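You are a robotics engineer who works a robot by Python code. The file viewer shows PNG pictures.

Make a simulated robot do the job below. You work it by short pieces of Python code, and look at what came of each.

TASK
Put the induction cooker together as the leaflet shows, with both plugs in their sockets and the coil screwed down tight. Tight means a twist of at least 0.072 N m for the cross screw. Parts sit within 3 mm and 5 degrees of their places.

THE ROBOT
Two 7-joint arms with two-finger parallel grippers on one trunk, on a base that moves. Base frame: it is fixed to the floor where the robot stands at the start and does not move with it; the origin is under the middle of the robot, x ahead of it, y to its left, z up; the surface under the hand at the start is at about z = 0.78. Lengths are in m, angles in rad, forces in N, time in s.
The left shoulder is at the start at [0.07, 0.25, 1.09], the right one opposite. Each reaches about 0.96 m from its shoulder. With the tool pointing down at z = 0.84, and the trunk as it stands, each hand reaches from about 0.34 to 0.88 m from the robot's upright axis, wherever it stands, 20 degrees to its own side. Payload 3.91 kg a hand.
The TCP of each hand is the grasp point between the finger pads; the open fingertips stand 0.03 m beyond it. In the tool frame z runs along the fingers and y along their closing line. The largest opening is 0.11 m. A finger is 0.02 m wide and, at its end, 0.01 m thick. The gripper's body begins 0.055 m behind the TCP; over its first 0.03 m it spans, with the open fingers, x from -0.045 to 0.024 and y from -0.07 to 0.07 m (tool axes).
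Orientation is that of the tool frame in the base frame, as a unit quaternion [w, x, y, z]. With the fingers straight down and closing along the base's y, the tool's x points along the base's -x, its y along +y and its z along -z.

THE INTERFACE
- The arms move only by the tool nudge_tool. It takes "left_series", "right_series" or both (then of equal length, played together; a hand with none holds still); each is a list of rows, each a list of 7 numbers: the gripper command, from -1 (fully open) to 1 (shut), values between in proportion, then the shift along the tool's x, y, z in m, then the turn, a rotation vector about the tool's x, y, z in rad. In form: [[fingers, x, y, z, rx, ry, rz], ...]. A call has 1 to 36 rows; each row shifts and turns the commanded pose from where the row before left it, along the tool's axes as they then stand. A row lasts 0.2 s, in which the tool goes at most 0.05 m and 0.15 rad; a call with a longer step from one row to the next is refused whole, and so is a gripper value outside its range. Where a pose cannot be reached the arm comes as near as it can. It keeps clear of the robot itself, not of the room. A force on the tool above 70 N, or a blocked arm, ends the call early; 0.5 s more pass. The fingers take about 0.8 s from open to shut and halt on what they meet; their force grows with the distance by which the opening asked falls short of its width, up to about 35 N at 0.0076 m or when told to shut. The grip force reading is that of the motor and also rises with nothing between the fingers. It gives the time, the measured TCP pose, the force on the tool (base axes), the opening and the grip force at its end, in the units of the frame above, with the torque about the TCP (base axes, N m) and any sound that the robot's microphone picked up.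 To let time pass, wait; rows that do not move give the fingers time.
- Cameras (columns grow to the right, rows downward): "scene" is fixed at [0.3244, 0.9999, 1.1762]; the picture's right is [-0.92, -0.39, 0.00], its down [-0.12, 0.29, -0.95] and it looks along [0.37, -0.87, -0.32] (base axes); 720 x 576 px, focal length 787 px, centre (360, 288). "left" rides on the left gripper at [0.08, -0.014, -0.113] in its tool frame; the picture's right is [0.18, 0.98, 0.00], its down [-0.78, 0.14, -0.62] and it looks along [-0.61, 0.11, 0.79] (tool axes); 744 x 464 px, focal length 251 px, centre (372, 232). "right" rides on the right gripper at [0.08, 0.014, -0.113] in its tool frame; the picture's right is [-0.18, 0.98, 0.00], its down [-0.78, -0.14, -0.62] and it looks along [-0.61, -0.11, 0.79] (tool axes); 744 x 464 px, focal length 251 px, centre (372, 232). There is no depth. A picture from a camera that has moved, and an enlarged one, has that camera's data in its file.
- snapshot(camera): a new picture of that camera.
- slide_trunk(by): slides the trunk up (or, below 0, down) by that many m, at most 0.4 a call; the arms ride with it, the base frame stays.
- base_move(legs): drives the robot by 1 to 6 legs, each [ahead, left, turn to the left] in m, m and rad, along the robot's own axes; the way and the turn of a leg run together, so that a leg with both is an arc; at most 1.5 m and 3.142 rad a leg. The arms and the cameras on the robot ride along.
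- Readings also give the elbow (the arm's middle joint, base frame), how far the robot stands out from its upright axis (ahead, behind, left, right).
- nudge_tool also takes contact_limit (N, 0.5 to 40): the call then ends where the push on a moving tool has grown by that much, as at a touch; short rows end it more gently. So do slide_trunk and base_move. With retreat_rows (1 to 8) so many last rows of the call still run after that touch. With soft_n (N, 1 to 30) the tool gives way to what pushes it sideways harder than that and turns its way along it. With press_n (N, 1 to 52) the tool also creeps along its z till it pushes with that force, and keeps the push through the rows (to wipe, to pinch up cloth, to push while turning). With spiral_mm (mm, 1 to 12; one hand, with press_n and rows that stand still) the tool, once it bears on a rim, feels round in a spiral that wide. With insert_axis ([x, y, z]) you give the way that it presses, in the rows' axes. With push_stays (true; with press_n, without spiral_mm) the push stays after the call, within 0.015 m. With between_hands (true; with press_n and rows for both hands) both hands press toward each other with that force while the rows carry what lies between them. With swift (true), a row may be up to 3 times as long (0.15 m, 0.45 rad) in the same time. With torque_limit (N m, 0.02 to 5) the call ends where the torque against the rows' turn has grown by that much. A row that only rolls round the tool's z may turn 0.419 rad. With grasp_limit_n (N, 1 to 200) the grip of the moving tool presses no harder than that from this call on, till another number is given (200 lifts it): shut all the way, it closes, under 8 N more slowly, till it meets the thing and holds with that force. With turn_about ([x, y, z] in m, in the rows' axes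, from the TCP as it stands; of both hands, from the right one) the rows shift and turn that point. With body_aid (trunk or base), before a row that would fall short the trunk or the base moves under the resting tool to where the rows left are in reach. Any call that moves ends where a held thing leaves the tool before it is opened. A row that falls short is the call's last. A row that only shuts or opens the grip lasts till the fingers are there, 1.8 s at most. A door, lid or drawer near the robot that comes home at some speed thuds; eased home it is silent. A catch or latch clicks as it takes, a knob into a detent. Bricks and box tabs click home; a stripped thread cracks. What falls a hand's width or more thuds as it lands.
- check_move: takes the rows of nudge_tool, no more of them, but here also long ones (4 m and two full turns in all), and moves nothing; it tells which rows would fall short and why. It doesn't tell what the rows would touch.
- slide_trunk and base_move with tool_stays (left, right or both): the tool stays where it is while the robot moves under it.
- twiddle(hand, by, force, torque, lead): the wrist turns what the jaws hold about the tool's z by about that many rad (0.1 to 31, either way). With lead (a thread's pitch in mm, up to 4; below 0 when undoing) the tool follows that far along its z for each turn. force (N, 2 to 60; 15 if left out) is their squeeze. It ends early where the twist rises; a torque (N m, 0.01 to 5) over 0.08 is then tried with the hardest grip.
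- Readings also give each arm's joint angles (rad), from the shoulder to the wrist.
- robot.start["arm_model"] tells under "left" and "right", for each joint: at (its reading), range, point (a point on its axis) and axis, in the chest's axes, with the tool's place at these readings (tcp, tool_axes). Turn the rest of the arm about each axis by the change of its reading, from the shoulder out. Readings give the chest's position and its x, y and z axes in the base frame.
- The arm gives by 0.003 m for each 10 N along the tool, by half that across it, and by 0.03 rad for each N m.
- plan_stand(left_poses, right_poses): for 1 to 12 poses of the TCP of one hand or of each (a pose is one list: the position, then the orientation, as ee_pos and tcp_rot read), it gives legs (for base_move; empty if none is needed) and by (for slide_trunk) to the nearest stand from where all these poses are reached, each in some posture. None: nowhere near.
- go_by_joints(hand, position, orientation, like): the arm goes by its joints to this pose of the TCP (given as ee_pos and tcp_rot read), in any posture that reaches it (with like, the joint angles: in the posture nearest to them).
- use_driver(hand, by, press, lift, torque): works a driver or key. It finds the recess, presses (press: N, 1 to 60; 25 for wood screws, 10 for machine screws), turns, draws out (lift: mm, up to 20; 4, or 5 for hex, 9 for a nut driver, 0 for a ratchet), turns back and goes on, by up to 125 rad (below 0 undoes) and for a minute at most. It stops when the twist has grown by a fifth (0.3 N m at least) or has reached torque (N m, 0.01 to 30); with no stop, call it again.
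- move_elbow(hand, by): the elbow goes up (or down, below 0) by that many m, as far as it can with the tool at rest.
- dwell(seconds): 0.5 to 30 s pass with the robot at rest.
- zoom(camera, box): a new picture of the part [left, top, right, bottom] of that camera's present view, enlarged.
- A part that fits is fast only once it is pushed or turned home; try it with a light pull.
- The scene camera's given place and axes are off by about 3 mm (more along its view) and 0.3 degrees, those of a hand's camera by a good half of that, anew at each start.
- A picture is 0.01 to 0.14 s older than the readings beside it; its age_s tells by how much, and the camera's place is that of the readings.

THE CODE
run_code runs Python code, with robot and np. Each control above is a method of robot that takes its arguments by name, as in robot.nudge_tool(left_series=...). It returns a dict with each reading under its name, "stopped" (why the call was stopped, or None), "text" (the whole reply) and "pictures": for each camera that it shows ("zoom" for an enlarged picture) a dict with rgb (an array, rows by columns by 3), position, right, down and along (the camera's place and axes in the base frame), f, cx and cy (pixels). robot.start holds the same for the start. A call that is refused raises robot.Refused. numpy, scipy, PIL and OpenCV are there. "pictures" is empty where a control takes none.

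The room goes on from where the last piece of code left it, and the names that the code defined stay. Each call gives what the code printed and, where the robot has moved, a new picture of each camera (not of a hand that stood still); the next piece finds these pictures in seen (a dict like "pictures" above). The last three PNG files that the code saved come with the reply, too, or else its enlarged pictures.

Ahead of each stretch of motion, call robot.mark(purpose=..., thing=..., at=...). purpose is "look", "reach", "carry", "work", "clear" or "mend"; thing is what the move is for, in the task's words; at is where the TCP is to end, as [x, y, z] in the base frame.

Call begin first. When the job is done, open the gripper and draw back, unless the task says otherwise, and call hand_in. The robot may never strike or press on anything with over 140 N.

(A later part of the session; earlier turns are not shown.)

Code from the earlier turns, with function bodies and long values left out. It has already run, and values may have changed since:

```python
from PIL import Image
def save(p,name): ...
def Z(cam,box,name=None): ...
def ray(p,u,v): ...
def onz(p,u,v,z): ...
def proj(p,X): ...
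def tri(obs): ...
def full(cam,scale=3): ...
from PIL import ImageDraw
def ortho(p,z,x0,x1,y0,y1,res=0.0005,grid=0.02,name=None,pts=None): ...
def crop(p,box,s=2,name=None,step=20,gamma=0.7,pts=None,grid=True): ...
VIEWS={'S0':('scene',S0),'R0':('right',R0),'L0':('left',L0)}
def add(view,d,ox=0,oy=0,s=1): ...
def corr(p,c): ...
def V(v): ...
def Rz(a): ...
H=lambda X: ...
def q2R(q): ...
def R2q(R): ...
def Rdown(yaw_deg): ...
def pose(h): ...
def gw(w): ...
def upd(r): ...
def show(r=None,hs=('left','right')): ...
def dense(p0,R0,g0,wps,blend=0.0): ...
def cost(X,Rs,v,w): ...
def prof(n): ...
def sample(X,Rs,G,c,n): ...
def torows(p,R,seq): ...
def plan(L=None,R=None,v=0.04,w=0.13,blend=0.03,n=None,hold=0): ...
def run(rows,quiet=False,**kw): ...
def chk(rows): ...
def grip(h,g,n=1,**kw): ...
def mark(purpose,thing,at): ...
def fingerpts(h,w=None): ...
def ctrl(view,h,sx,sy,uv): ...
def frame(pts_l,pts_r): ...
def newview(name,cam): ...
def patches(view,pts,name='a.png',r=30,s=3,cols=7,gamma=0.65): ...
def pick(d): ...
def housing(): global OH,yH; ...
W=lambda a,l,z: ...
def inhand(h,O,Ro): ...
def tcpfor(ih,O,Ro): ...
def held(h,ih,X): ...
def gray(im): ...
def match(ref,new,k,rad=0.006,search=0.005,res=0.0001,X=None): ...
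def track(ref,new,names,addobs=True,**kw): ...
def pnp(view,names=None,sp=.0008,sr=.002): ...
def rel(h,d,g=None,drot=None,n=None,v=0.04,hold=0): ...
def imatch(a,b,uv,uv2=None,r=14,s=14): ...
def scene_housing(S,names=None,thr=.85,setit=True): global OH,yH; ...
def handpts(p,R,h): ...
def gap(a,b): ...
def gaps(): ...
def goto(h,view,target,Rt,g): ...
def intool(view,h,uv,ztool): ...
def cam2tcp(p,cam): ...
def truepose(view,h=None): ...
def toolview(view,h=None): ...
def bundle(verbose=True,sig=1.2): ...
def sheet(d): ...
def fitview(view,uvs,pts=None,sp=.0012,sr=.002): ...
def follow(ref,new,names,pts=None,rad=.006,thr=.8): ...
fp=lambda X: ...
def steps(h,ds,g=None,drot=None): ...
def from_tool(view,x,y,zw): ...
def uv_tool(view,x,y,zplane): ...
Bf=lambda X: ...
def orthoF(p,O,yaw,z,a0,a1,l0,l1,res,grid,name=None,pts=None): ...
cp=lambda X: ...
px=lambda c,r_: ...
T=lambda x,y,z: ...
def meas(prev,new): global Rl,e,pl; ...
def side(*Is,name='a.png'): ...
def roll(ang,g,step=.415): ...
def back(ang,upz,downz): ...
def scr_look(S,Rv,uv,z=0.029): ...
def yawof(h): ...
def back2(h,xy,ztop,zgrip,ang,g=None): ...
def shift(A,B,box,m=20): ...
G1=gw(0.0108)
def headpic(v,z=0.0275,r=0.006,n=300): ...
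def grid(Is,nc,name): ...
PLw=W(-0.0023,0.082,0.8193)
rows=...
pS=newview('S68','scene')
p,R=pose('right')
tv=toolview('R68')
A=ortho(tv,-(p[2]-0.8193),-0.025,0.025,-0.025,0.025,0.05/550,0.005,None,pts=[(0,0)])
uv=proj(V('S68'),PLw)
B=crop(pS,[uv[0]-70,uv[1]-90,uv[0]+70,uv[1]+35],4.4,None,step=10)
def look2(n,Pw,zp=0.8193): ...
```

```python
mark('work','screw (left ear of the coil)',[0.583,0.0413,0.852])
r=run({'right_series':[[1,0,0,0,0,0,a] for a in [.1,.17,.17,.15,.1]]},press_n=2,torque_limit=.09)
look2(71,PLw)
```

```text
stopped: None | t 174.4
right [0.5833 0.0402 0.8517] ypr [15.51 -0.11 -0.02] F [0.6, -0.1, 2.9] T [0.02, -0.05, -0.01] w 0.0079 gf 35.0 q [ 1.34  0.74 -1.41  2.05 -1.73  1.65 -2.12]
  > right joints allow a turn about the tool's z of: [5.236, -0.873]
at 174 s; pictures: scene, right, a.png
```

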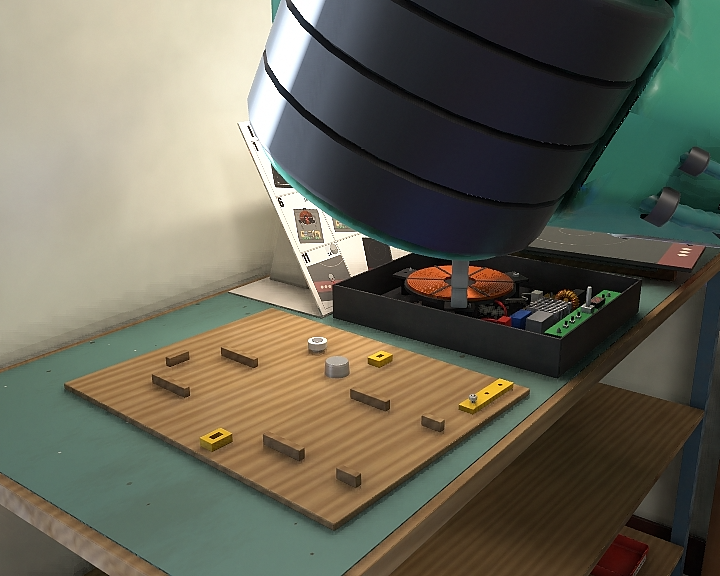

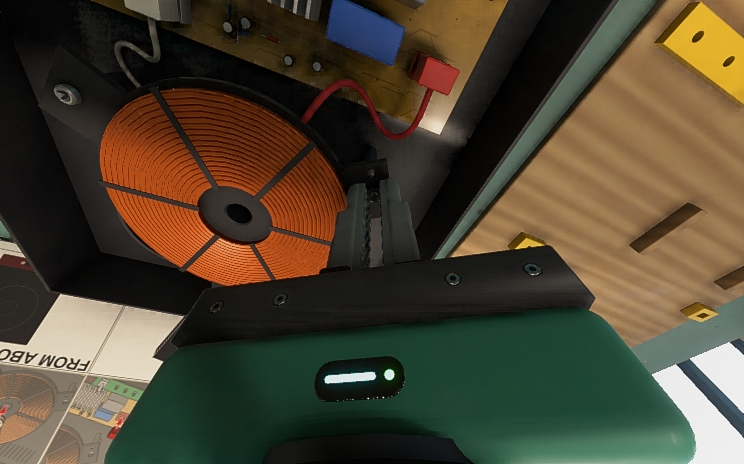

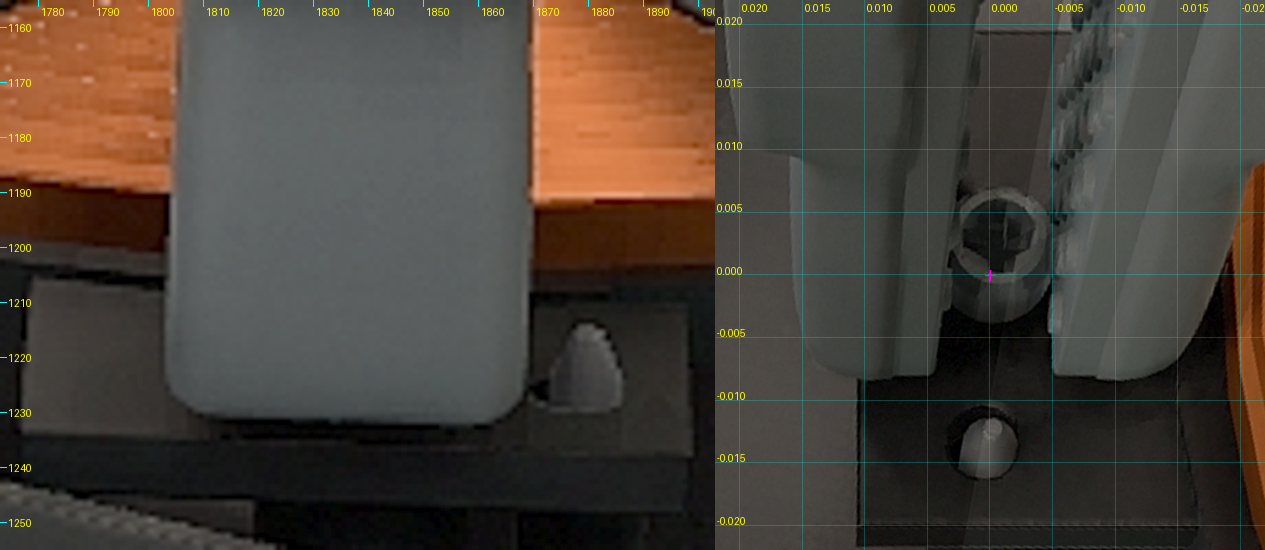

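```python
r=run({'right_series':[[G1,0,0,0,0,0,0],[G1,0,0,-0.0062,0,0,0]]})
look2(72,PLw)
im1=Image.open('a.png').copy()
r=run({'right_series':[[1,0,0,0,0,0,0]]})
r=run({'right_series':[[1,0,0,0,0,0,0]]*2+roll(4.95,1)},press_n=6,torque_limit=.09)
look2(73,PLw)
im1.save('b.png')
```

```text
stopped: None | t 175.4
right [0.5826 0.0433 0.8573] ypr [15.4   0.23  0.03] F [0.1, 0.0, 0.4] T [-0.03, -0.02, -0.01] w 0.0106 gf 0.1 q [ 1.34  0.74 -1.41  2.05 -1.72  1.66 -2.12]
  > right joints allow a turn about the tool's z of: [5.236, -0.873]
stopped: None | t 176.0
right [0.5828 0.0432 0.8574] ypr [15.4   0.23  0.03] F [-0.2, -0.1, 0.6] T [0.01, 0.03, -0.01] w 0.0002 gf 27.2 q [ 1.34  0.74 -1.41  2.05 -1.71  1.66 -2.12]
  > right joints allow a turn about the tool's z of: [5.236, -0.873]
stopped: None | t 179.9
right [0.5846 0.0408 0.8562] ypr [91.78 -0.    0.16] F [1.0, -1.3, 5.1] T [-0.08, -0.02, -0.02] w 0.0002 gf 27.0 q [ 1.06  0.67 -1.07  2.05 -1.86  1.89  2.78]
  > right joints allow a turn about the tool's z of: [0.175, -5.76]
at 180 s; pictures: scene, right, a.png, b.png
```

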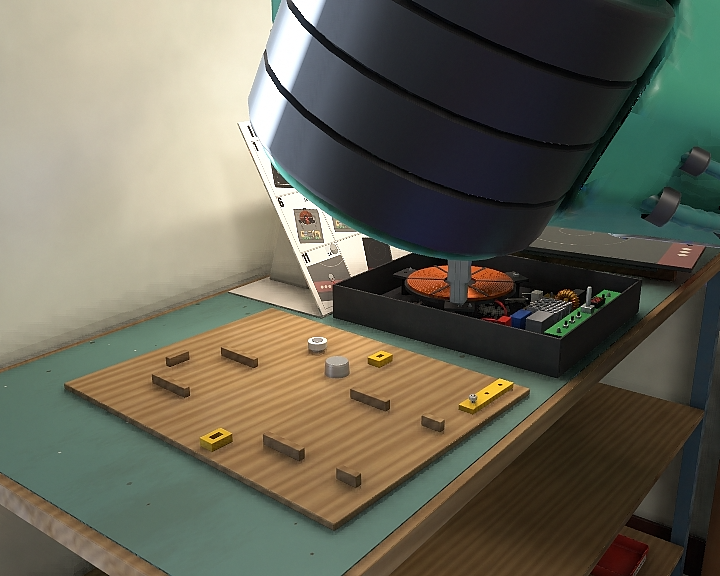

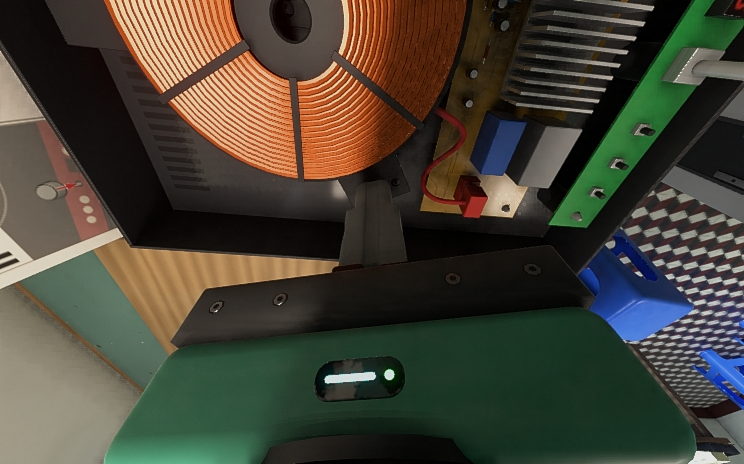

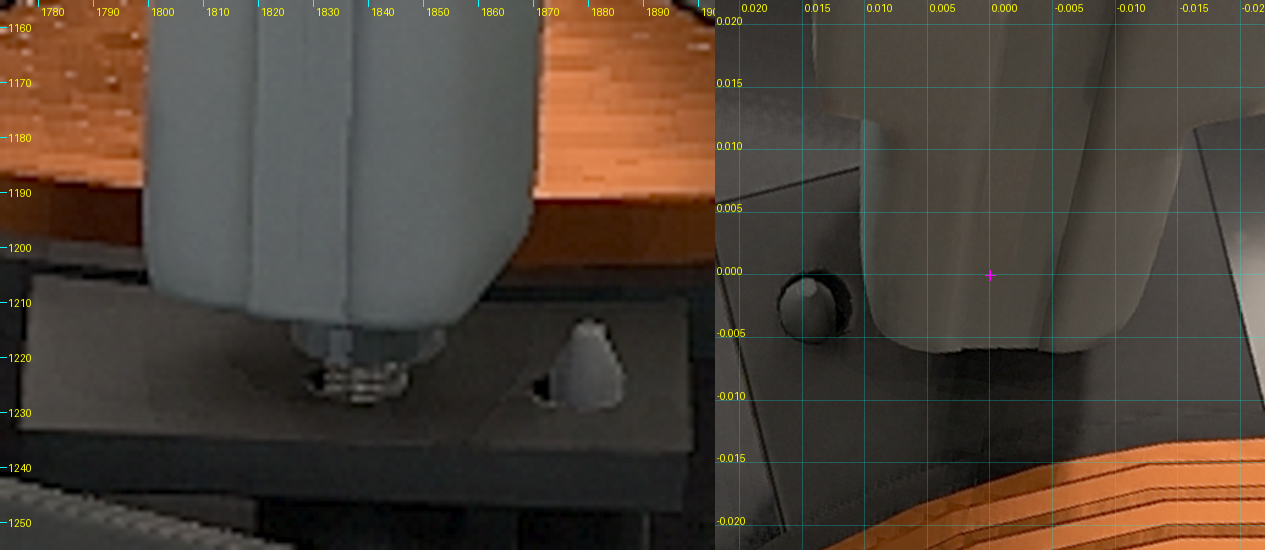

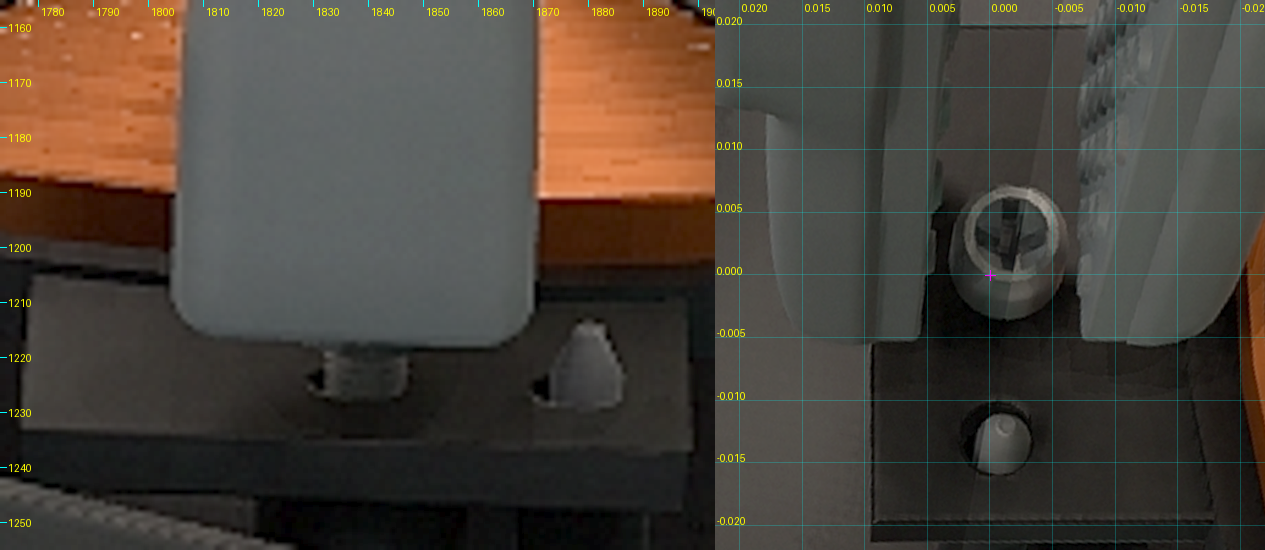

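```python
def fstroke(ang=5.6,up=0.002,press=6,fwd=None,dx=0,dy=0):
    run({'right_series':[[1,dx,dy,-up,0,0,0]]+roll(-ang,1)+[[1,0,0,up*0.6,0,0,0]]})
    return run({'right_series':[[1,0,0,0,0,0,0]]+roll(fwd or ang,1)},press_n=press,torque_limit=.09)
r=fstroke()
look2(74,PLw)
```

```text
stopped: None | t 183.6
right [0.5824 0.0424 0.8571] ypr [53.34  0.2   0.1 ] F [-0.3, -0.2, 4.0] T [0.01, 0.02, 0.01] w 0.0002 gf 26.8 q [ 1.38  0.74 -1.47  2.05 -1.7   1.61 -2.78]
  > right joints allow a turn about the tool's z of: [5.76, -0.175]
stopped: None | t 187.6
right [0.5834 0.0406 0.8557] ypr [91.62  0.24 -0.08] F [1.1, -2.4, 4.8] T [-0.11, -0.03, 0.03] w 0.0002 gf 27.7 q [ 1.07  0.68 -1.09  2.05 -1.86  1.87  2.78]
  > right joints allow a turn about the tool's z of: [0.175, -5.76]
at 188 s; pictures: scene, a.png
```

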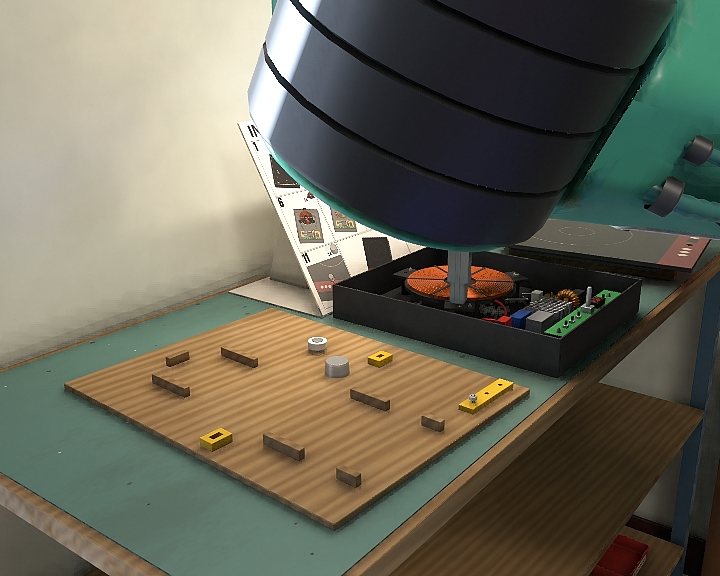

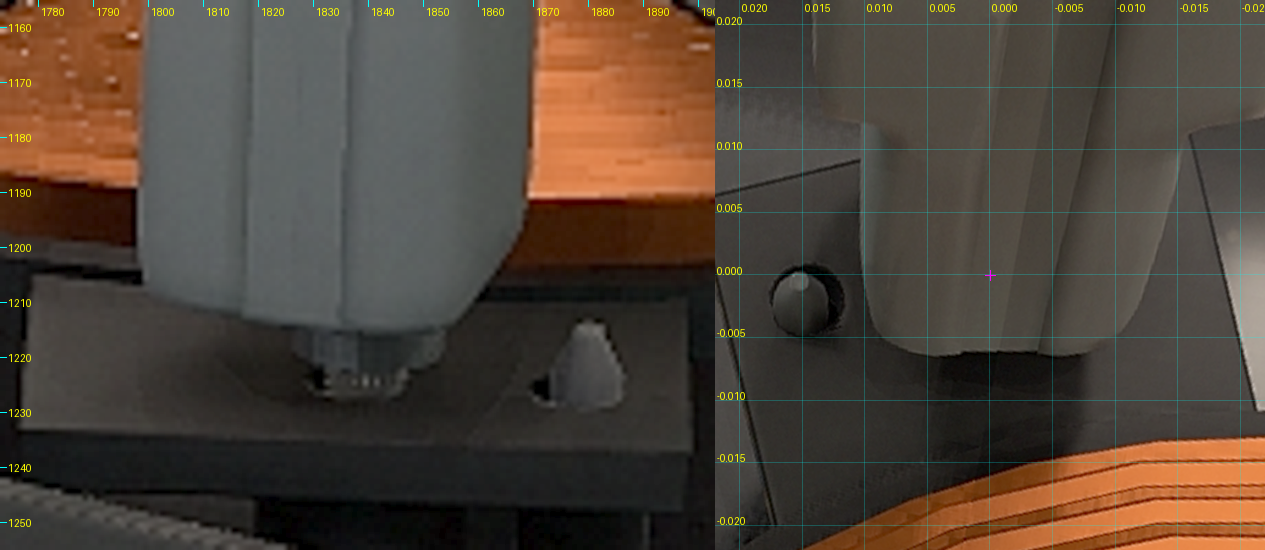

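```python
def fstroke(ang=5.6,up=0.0042,down=0.002,press=6,fwd=None,dx=0,dy=0):
    run({'right_series':[[1,dx,dy,-up,0,0,0],[1,0,0,0,0,0,0]]+roll(-ang,1)+[[1,0,0,down,0,0,0]]})
    return run({'right_series':[[1,0,0,0,0,0,0]]+roll(fwd or ang,1)},press_n=press,torque_limit=.09)
r=fstroke(dy=0.0008)
look2(75,PLw)
side(*[crop(VIEWS[v][1],[1815,1200,1865,1235],9,None,step=5,gamma=.5) for v in('S73','S74','S75')],name='b.png')
```

```text
stopped: None | t 191.7
right [0.5838 0.0415 0.857 ] ypr [52.98  0.31  0.15] F [-0.5, -0.8, 0.1] T [-0.02, 0.01, 0.03] w 0.0002 gf 27.1 q [ 1.38  0.75 -1.47  2.05 -1.7   1.61 -2.78]
  > right joints allow a turn about the tool's z of: [5.76, -0.175]
stopped: None | t 195.8
right [0.5835 0.0405 0.8545] ypr [91.62 -0.24  0.08] F [-0.1, -2.4, 5.2] T [-0.09, 0.0, -0.03] w 0.0002 gf 27.3 q [ 1.06  0.68 -1.08  2.05 -1.87  1.87  2.77]
  > right joints allow a turn about the tool's z of: [0.175, -5.76]
at 196 s; pictures: scene, a.png, b.png
```

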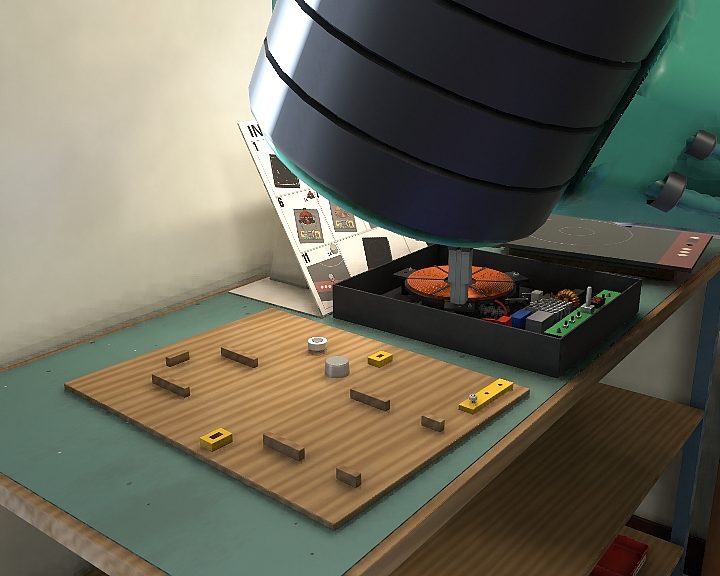

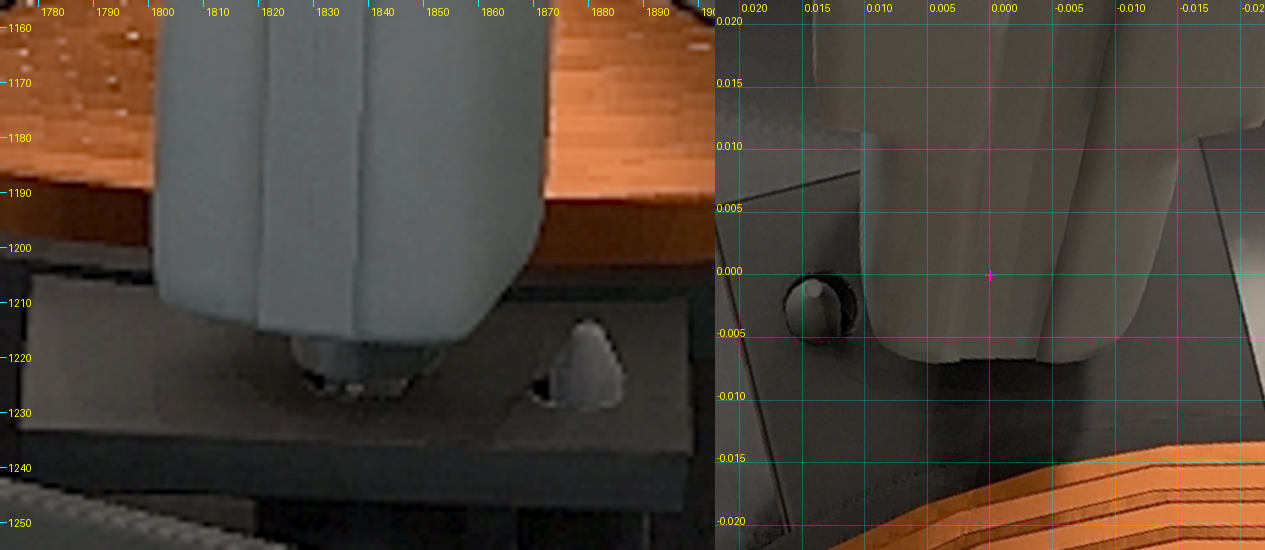

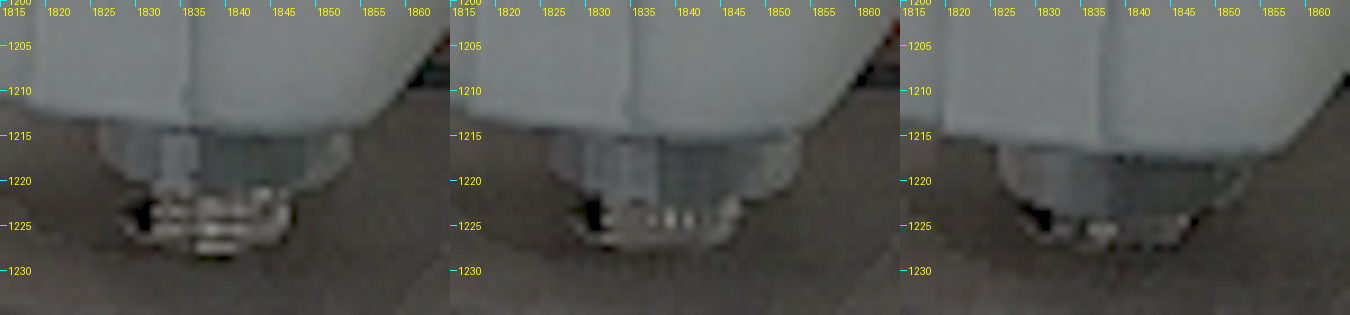

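```python
r=fstroke(dy=0.0003,down=0.0024)
look2(76,PLw)
side(*[crop(VIEWS[v][1],[1815,1200,1865,1235],9,None,step=5,gamma=.5) for v in('S74','S75','S76')],name='b.png')
```

```text
stopped: None | t 199.6
right [0.583  0.0407 0.8547] ypr [52.87  0.05  0.41] F [0.2, 0.0, -0.5] T [0.02, 0.01, 0.01] w 0.0002 gf 27.6 q [ 1.4   0.75 -1.5   2.05 -1.7   1.58 -2.77]
  > right joints allow a turn about the tool's z of: [5.76, -0.175]
stopped: None | t 203.6
right [0.5839 0.0409 0.8558] ypr [91.78  0.    0.  ] F [0.8, -2.6, 4.4] T [-0.11, -0.01, 0.0] w 0.0002 gf 26.9 q [ 1.08  0.69 -1.12  2.05 -1.86  1.84  2.78]
  > right joints allow a turn about the tool's z of: [0.175, -5.76]
at 204 s; pictures: scene, a.png, b.png
```

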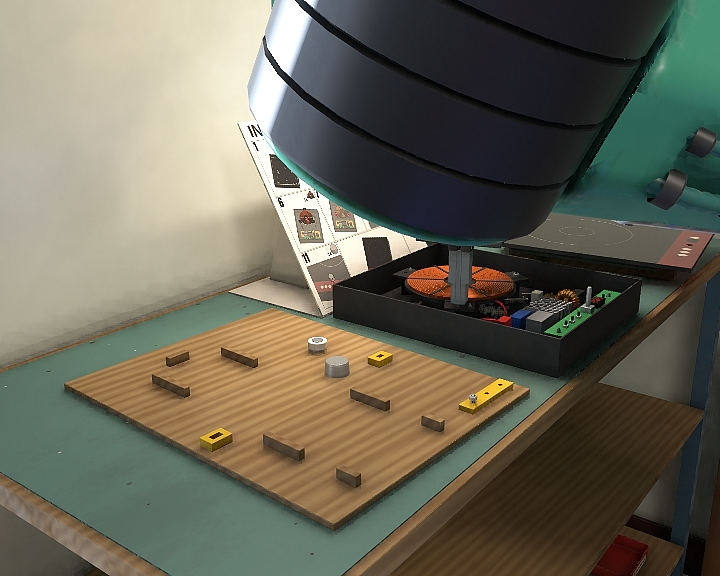

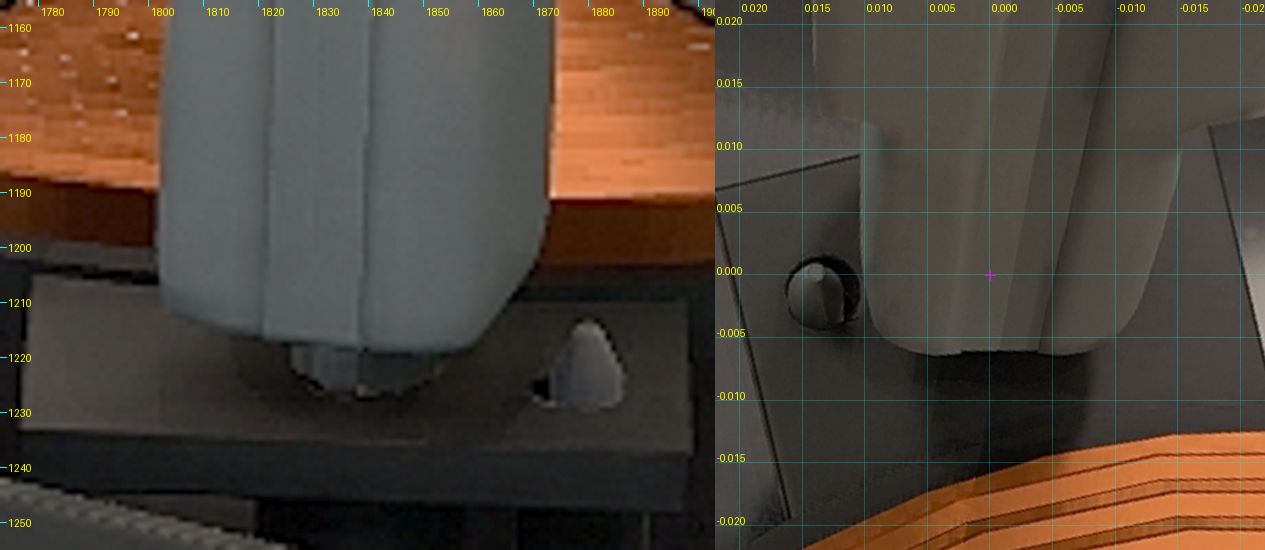

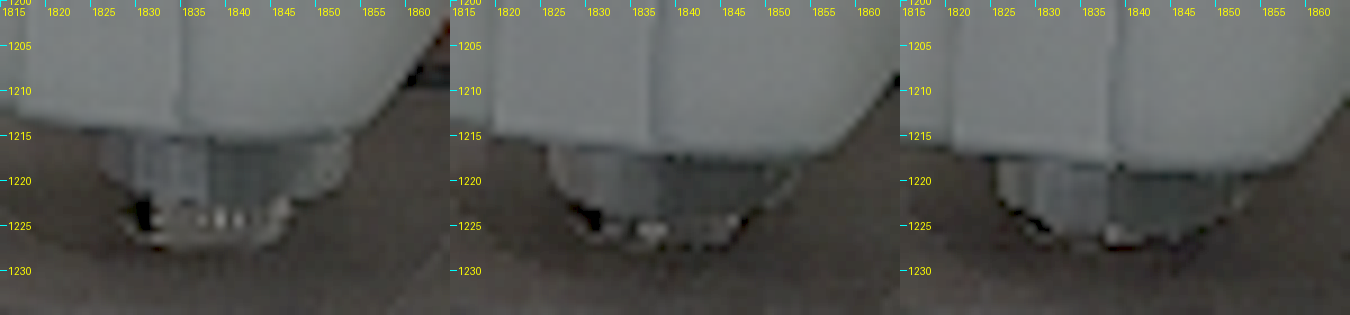

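```python
r=fstroke(dy=-0.0003,down=0.0026,press=7)
look2(77,PLw)
side(*[crop(VIEWS[v][1],[1815,1200,1865,1235],9,None,step=5,gamma=.5) for v in('S75','S76','S77')],name='b.png')
```

```text
stopped: None | t 207.6
right [0.5843 0.0409 0.8558] ypr [52.98  0.05  0.41] F [-1.3, 0.1, 2.1] T [-0.01, 0.02, 0.0] w 0.0002 gf 26.7 q [ 1.38  0.75 -1.48  2.05 -1.71  1.6  -2.78]
  > right joints allow a turn about the tool's z of: [5.76, -0.175]
stopped: None | t 211.7
right [0.5839 0.0413 0.8553] ypr [91.94 -0.16 -0.  ] F [0.3, -0.6, 5.8] T [-0.04, 0.01, -0.01] w 0.0002 gf 27.9 q [ 1.06  0.68 -1.1   2.05 -1.87  1.86  2.77]
  > right joints allow a turn about the tool's z of: [0.175, -5.76]
at 212 s; pictures: scene, a.png, b.png
```

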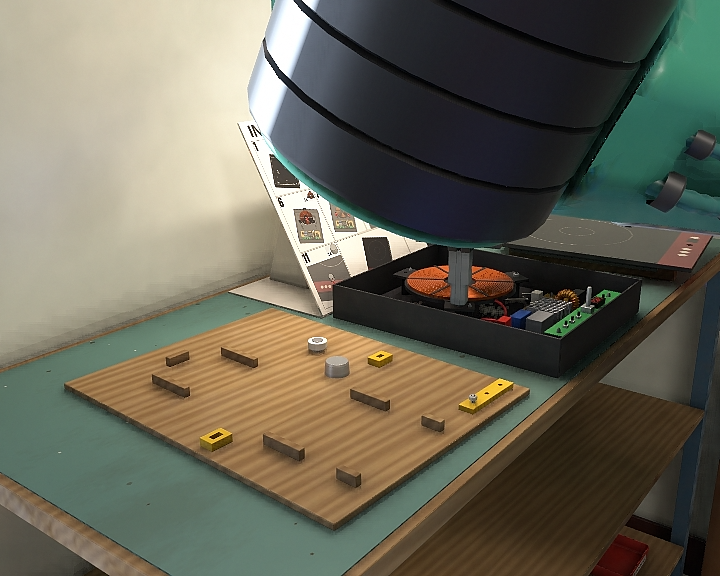

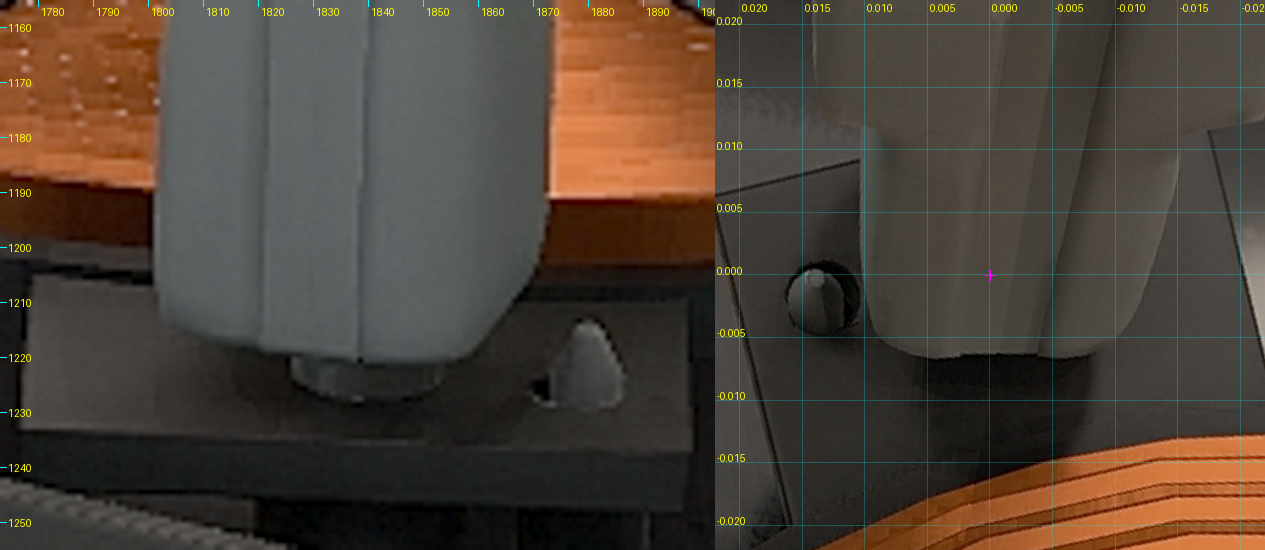

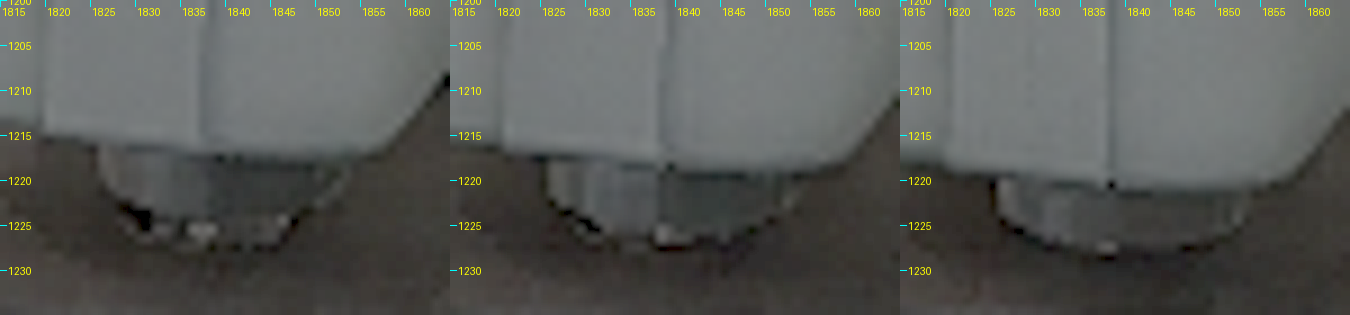

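```python
r=fstroke(up=0.0045,down=0.0024,press=12,fwd=5.0)
look2(78,PLw)
side(*[crop(VIEWS[v][1],[1815,1200,1865,1235],9,None,step=5,gamma=.5) for v in('S76','S77','S78')],name='b.png')
```

```text
stopped: None | t 215.7
right [0.5838 0.0408 0.8556] ypr [53.13  0.31  0.15] F [0.1, -0.1, -0.9] T [0.01, 0.01, 0.01] w 0.0002 gf 27.0 q [ 1.41  0.75 -1.51  2.05 -1.7   1.59 -2.78]
  > right joints allow a turn about the tool's z of: [5.76, -0.175]
stopped: None | t 219.2
right [0.5851 0.0405 0.8541] ypr [126.67   0.05   0.1 ] F [2.9, -3.9, 11.1] T [-0.06, -0.08, 0.0] w 0.0002 gf 27.3 q [ 1.13  0.7  -1.18  2.05 -1.83  1.8   2.18]
  > right joints allow a turn about the tool's z of: [0.873, -5.236]
at 219 s; pictures: scene, right, a.png, b.png
```

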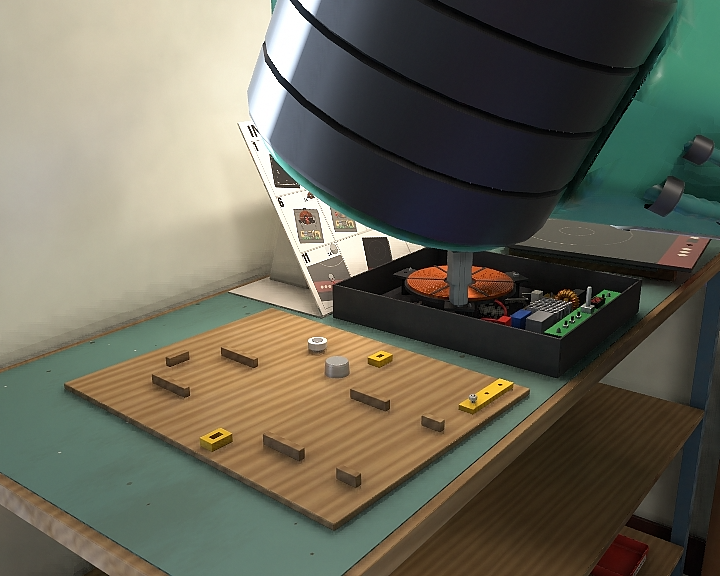

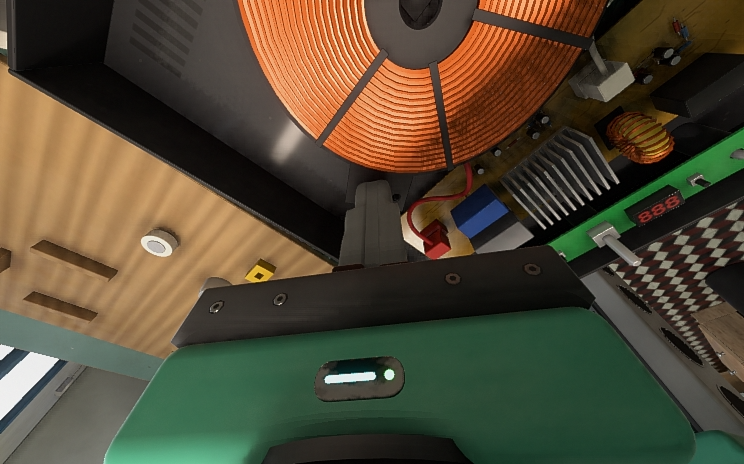

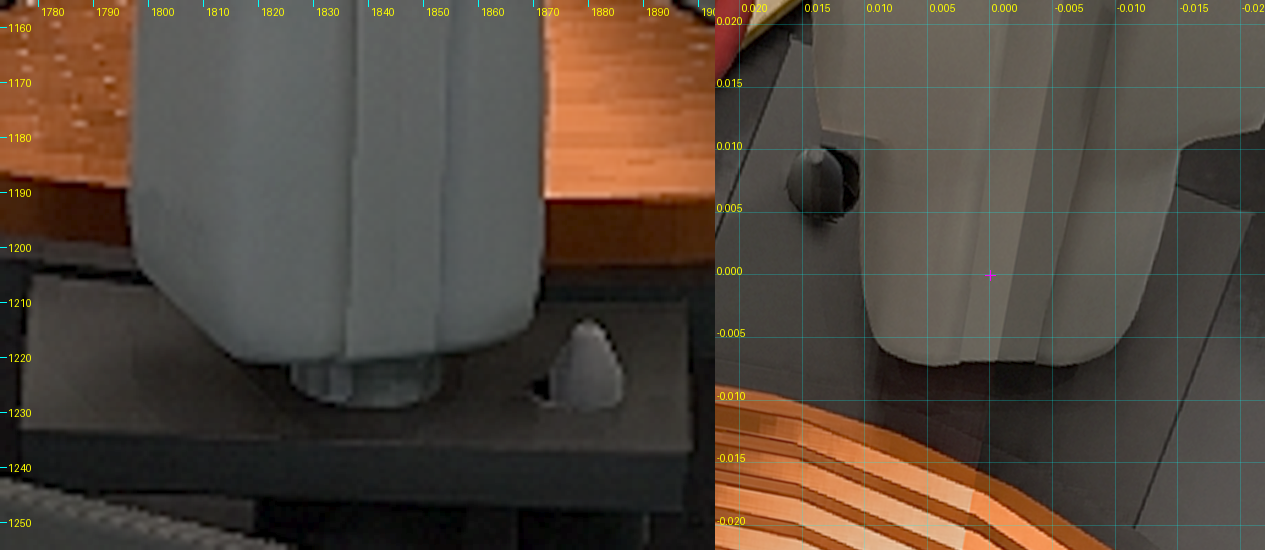

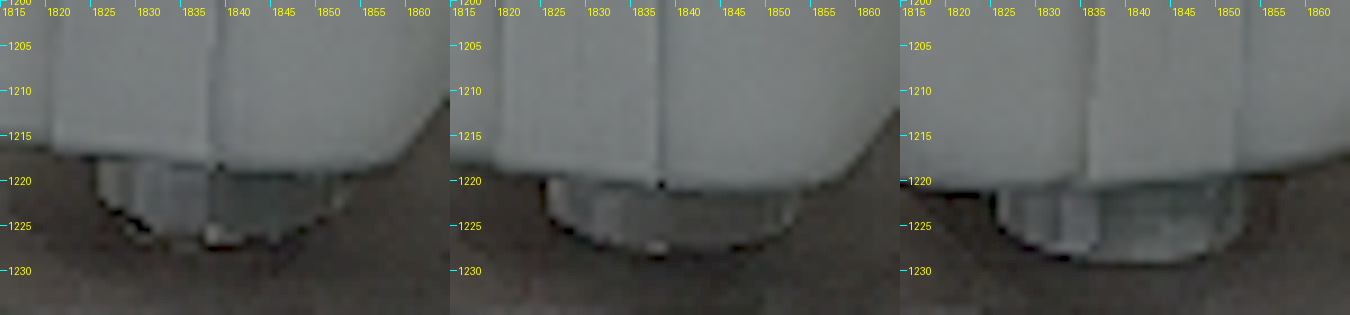

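```python
G12=gw(0.012)
rows=[[1,0,0,-0.007,0,0,0]]+roll(-1.99,G12)+[[G12,0.0048,0,0,0,0,0]]
r=run({'right_series':rows})
look2(79,PLw,0.8236)
```

```text
stopped: None | t 221.2
right [0.5859 0.0455 0.8558] ypr [-119.59    0.09   -0.61] F [-0.3, 0.5, -0.9] T [0.0, 0.01, -0.01] w 0.0123 gf 0.1 q [ 1.27  0.72 -1.34  2.04 -1.75  1.7   0.22]
  > right joints allow a turn about the tool's z of: [2.793, -3.142]
at 221 s; pictures: scene, right, a.png
```

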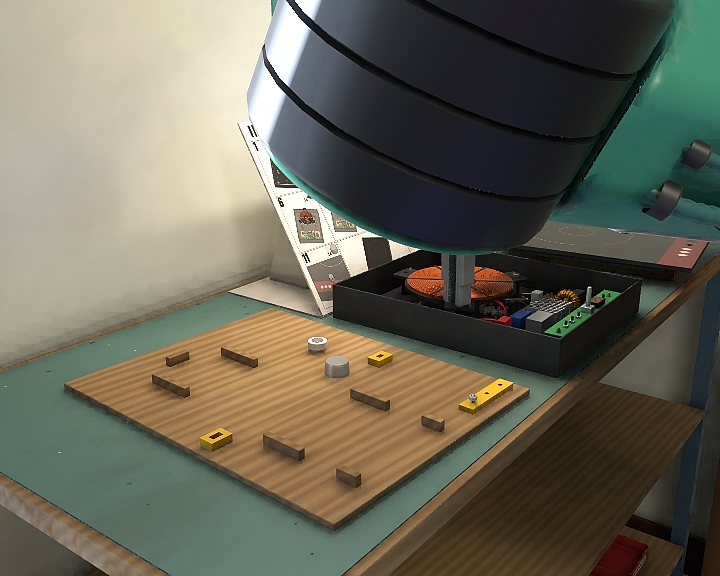

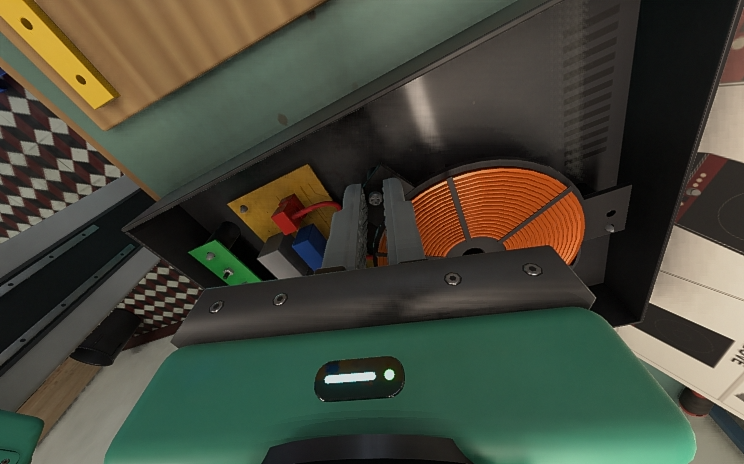

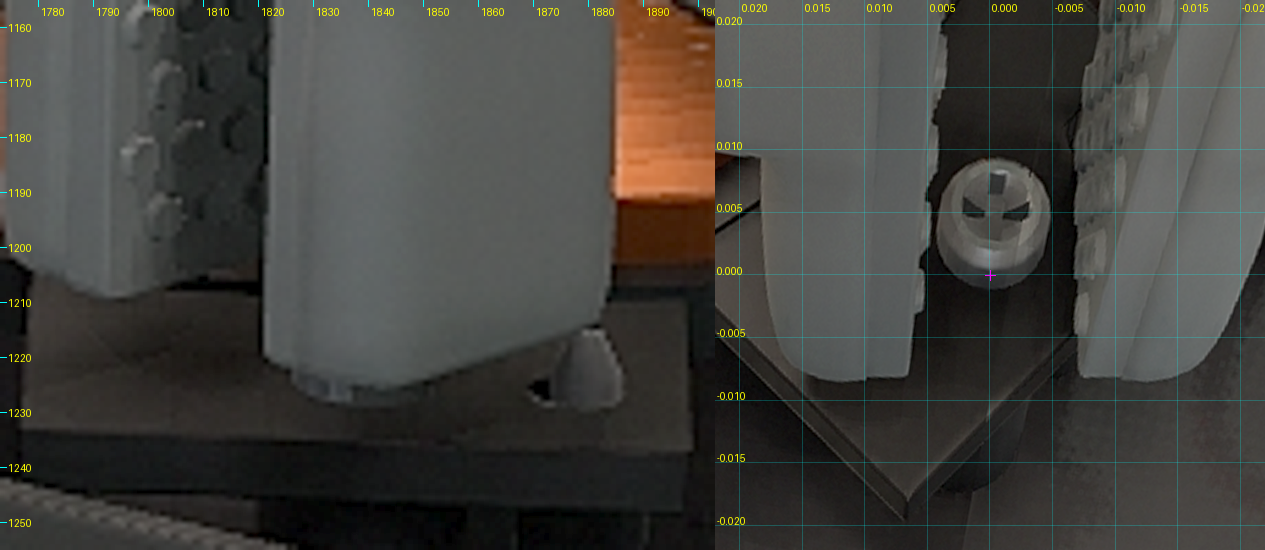

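```python
r=run({'right_series':[[G12,0,0,0.003,0,0,0],[G12,0,0,0.0025,0,0,0]]},contact_limit=3)
if r['stopped'] is None: r=grip('right',1)
look2(80,PLw,0.8236)
```

```text
stopped: None | t 222.0
right [0.5857 0.0446 0.849 ] ypr [-119.84    0.03   -0.51] F [0.0, 0.4, 1.0] T [0.0, -0.02, 0.01] w 0.0123 gf 0.1 q [ 1.26  0.73 -1.34  2.04 -1.76  1.69  0.22]
  > right joints allow a turn about the tool's z of: [2.793, -3.142]
stopped: None | t 222.6
right [0.5854 0.0447 0.8491] ypr [-119.74    0.03   -0.51] F [-1.6, 0.2, 0.1] T [0.0, 0.0, -0.01] w 0.0076 gf 34.7 q [ 1.26  0.73 -1.34  2.04 -1.76  1.69  0.22]
  > right joints allow a turn about the tool's z of: [2.793, -3.142]
at 223 s; pictures: scene, right, a.png
```

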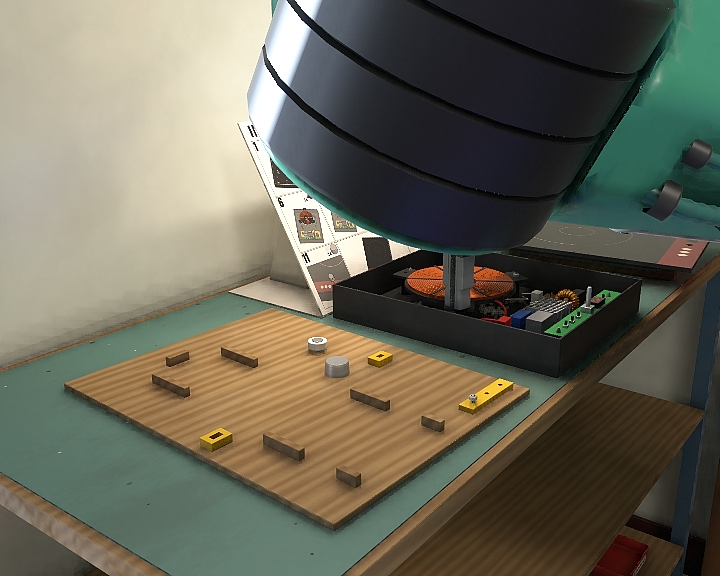

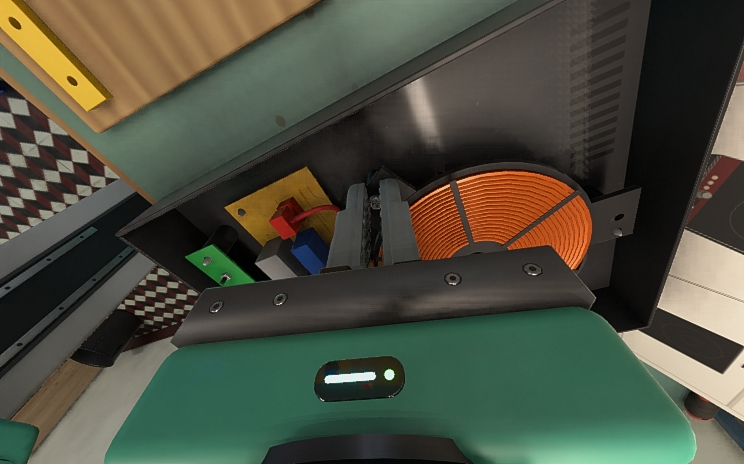

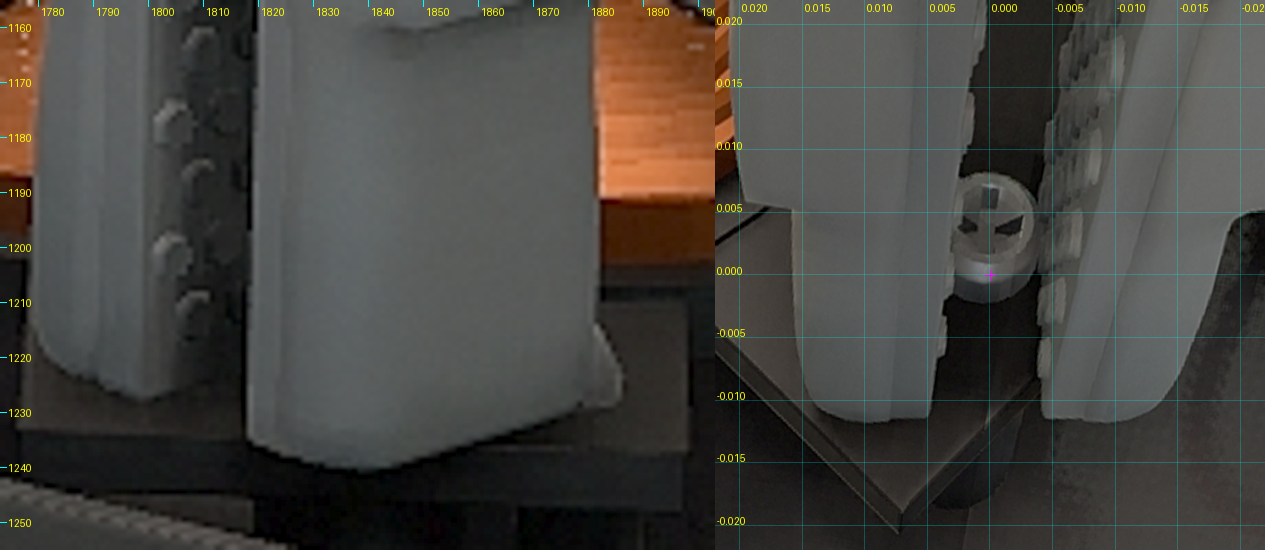

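```python
rows={'right_series':[[1,0,0,0,0,0,a] for a in [.22,.26,.26,.22]]}
try:
    r=run(rows,torque_limit=.1,turn_about=[-0.0058,0,0.027])
except robot.Refused as e:
    print(e)
    r=run(rows,torque_limit=.1,turn_about=[-0.0058,0,0.027],swift=True)
look2(81,PLw,0.8236)
def headpic2(v,c=(0,0),z=0.0275,r=0.006,n=300):
    I=np.asarray(ortho(toolview(v),-z,c[0]-r,c[0]+r,c[1]-r,c[1]+r,2*r/n,None,None)).astype(float)
    lo,hi=np.percentile(I,1),np.percentile(I,99.5);I=np.clip((I-lo)/(hi-lo),0,1)
    J=Image.fromarray((255*I).astype(np.uint8));ImageDraw.Draw(J).text((3,3),v,fill=(255,255,0));return J
side(headpic2('R80',(0.0055,0)),headpic2('R81',(0.0055,0)),name='b.png')
```

```text
stopped: stopped in row 3 (right hand): the torque grew by the amount asked; the commanded pose is now the measured one | t 223.7
right [0.5865 0.0436 0.8515] ypr [-143.64   -0.26   -0.33] F [-0.5, 1.6, 1.3] T [-0.03, -0.02, 0.0] w 0.0075 gf 35.0 q [ 1.24  0.72 -1.31  2.04 -1.77  1.71  0.63]
  > right joints allow a turn about the tool's z of: [2.443, -3.665]
  > stopped in row 3 (right hand): the torque grew by the amount asked; the commanded pose is now the measured one
at 224 s; pictures: scene, right, a.png, b.png
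```

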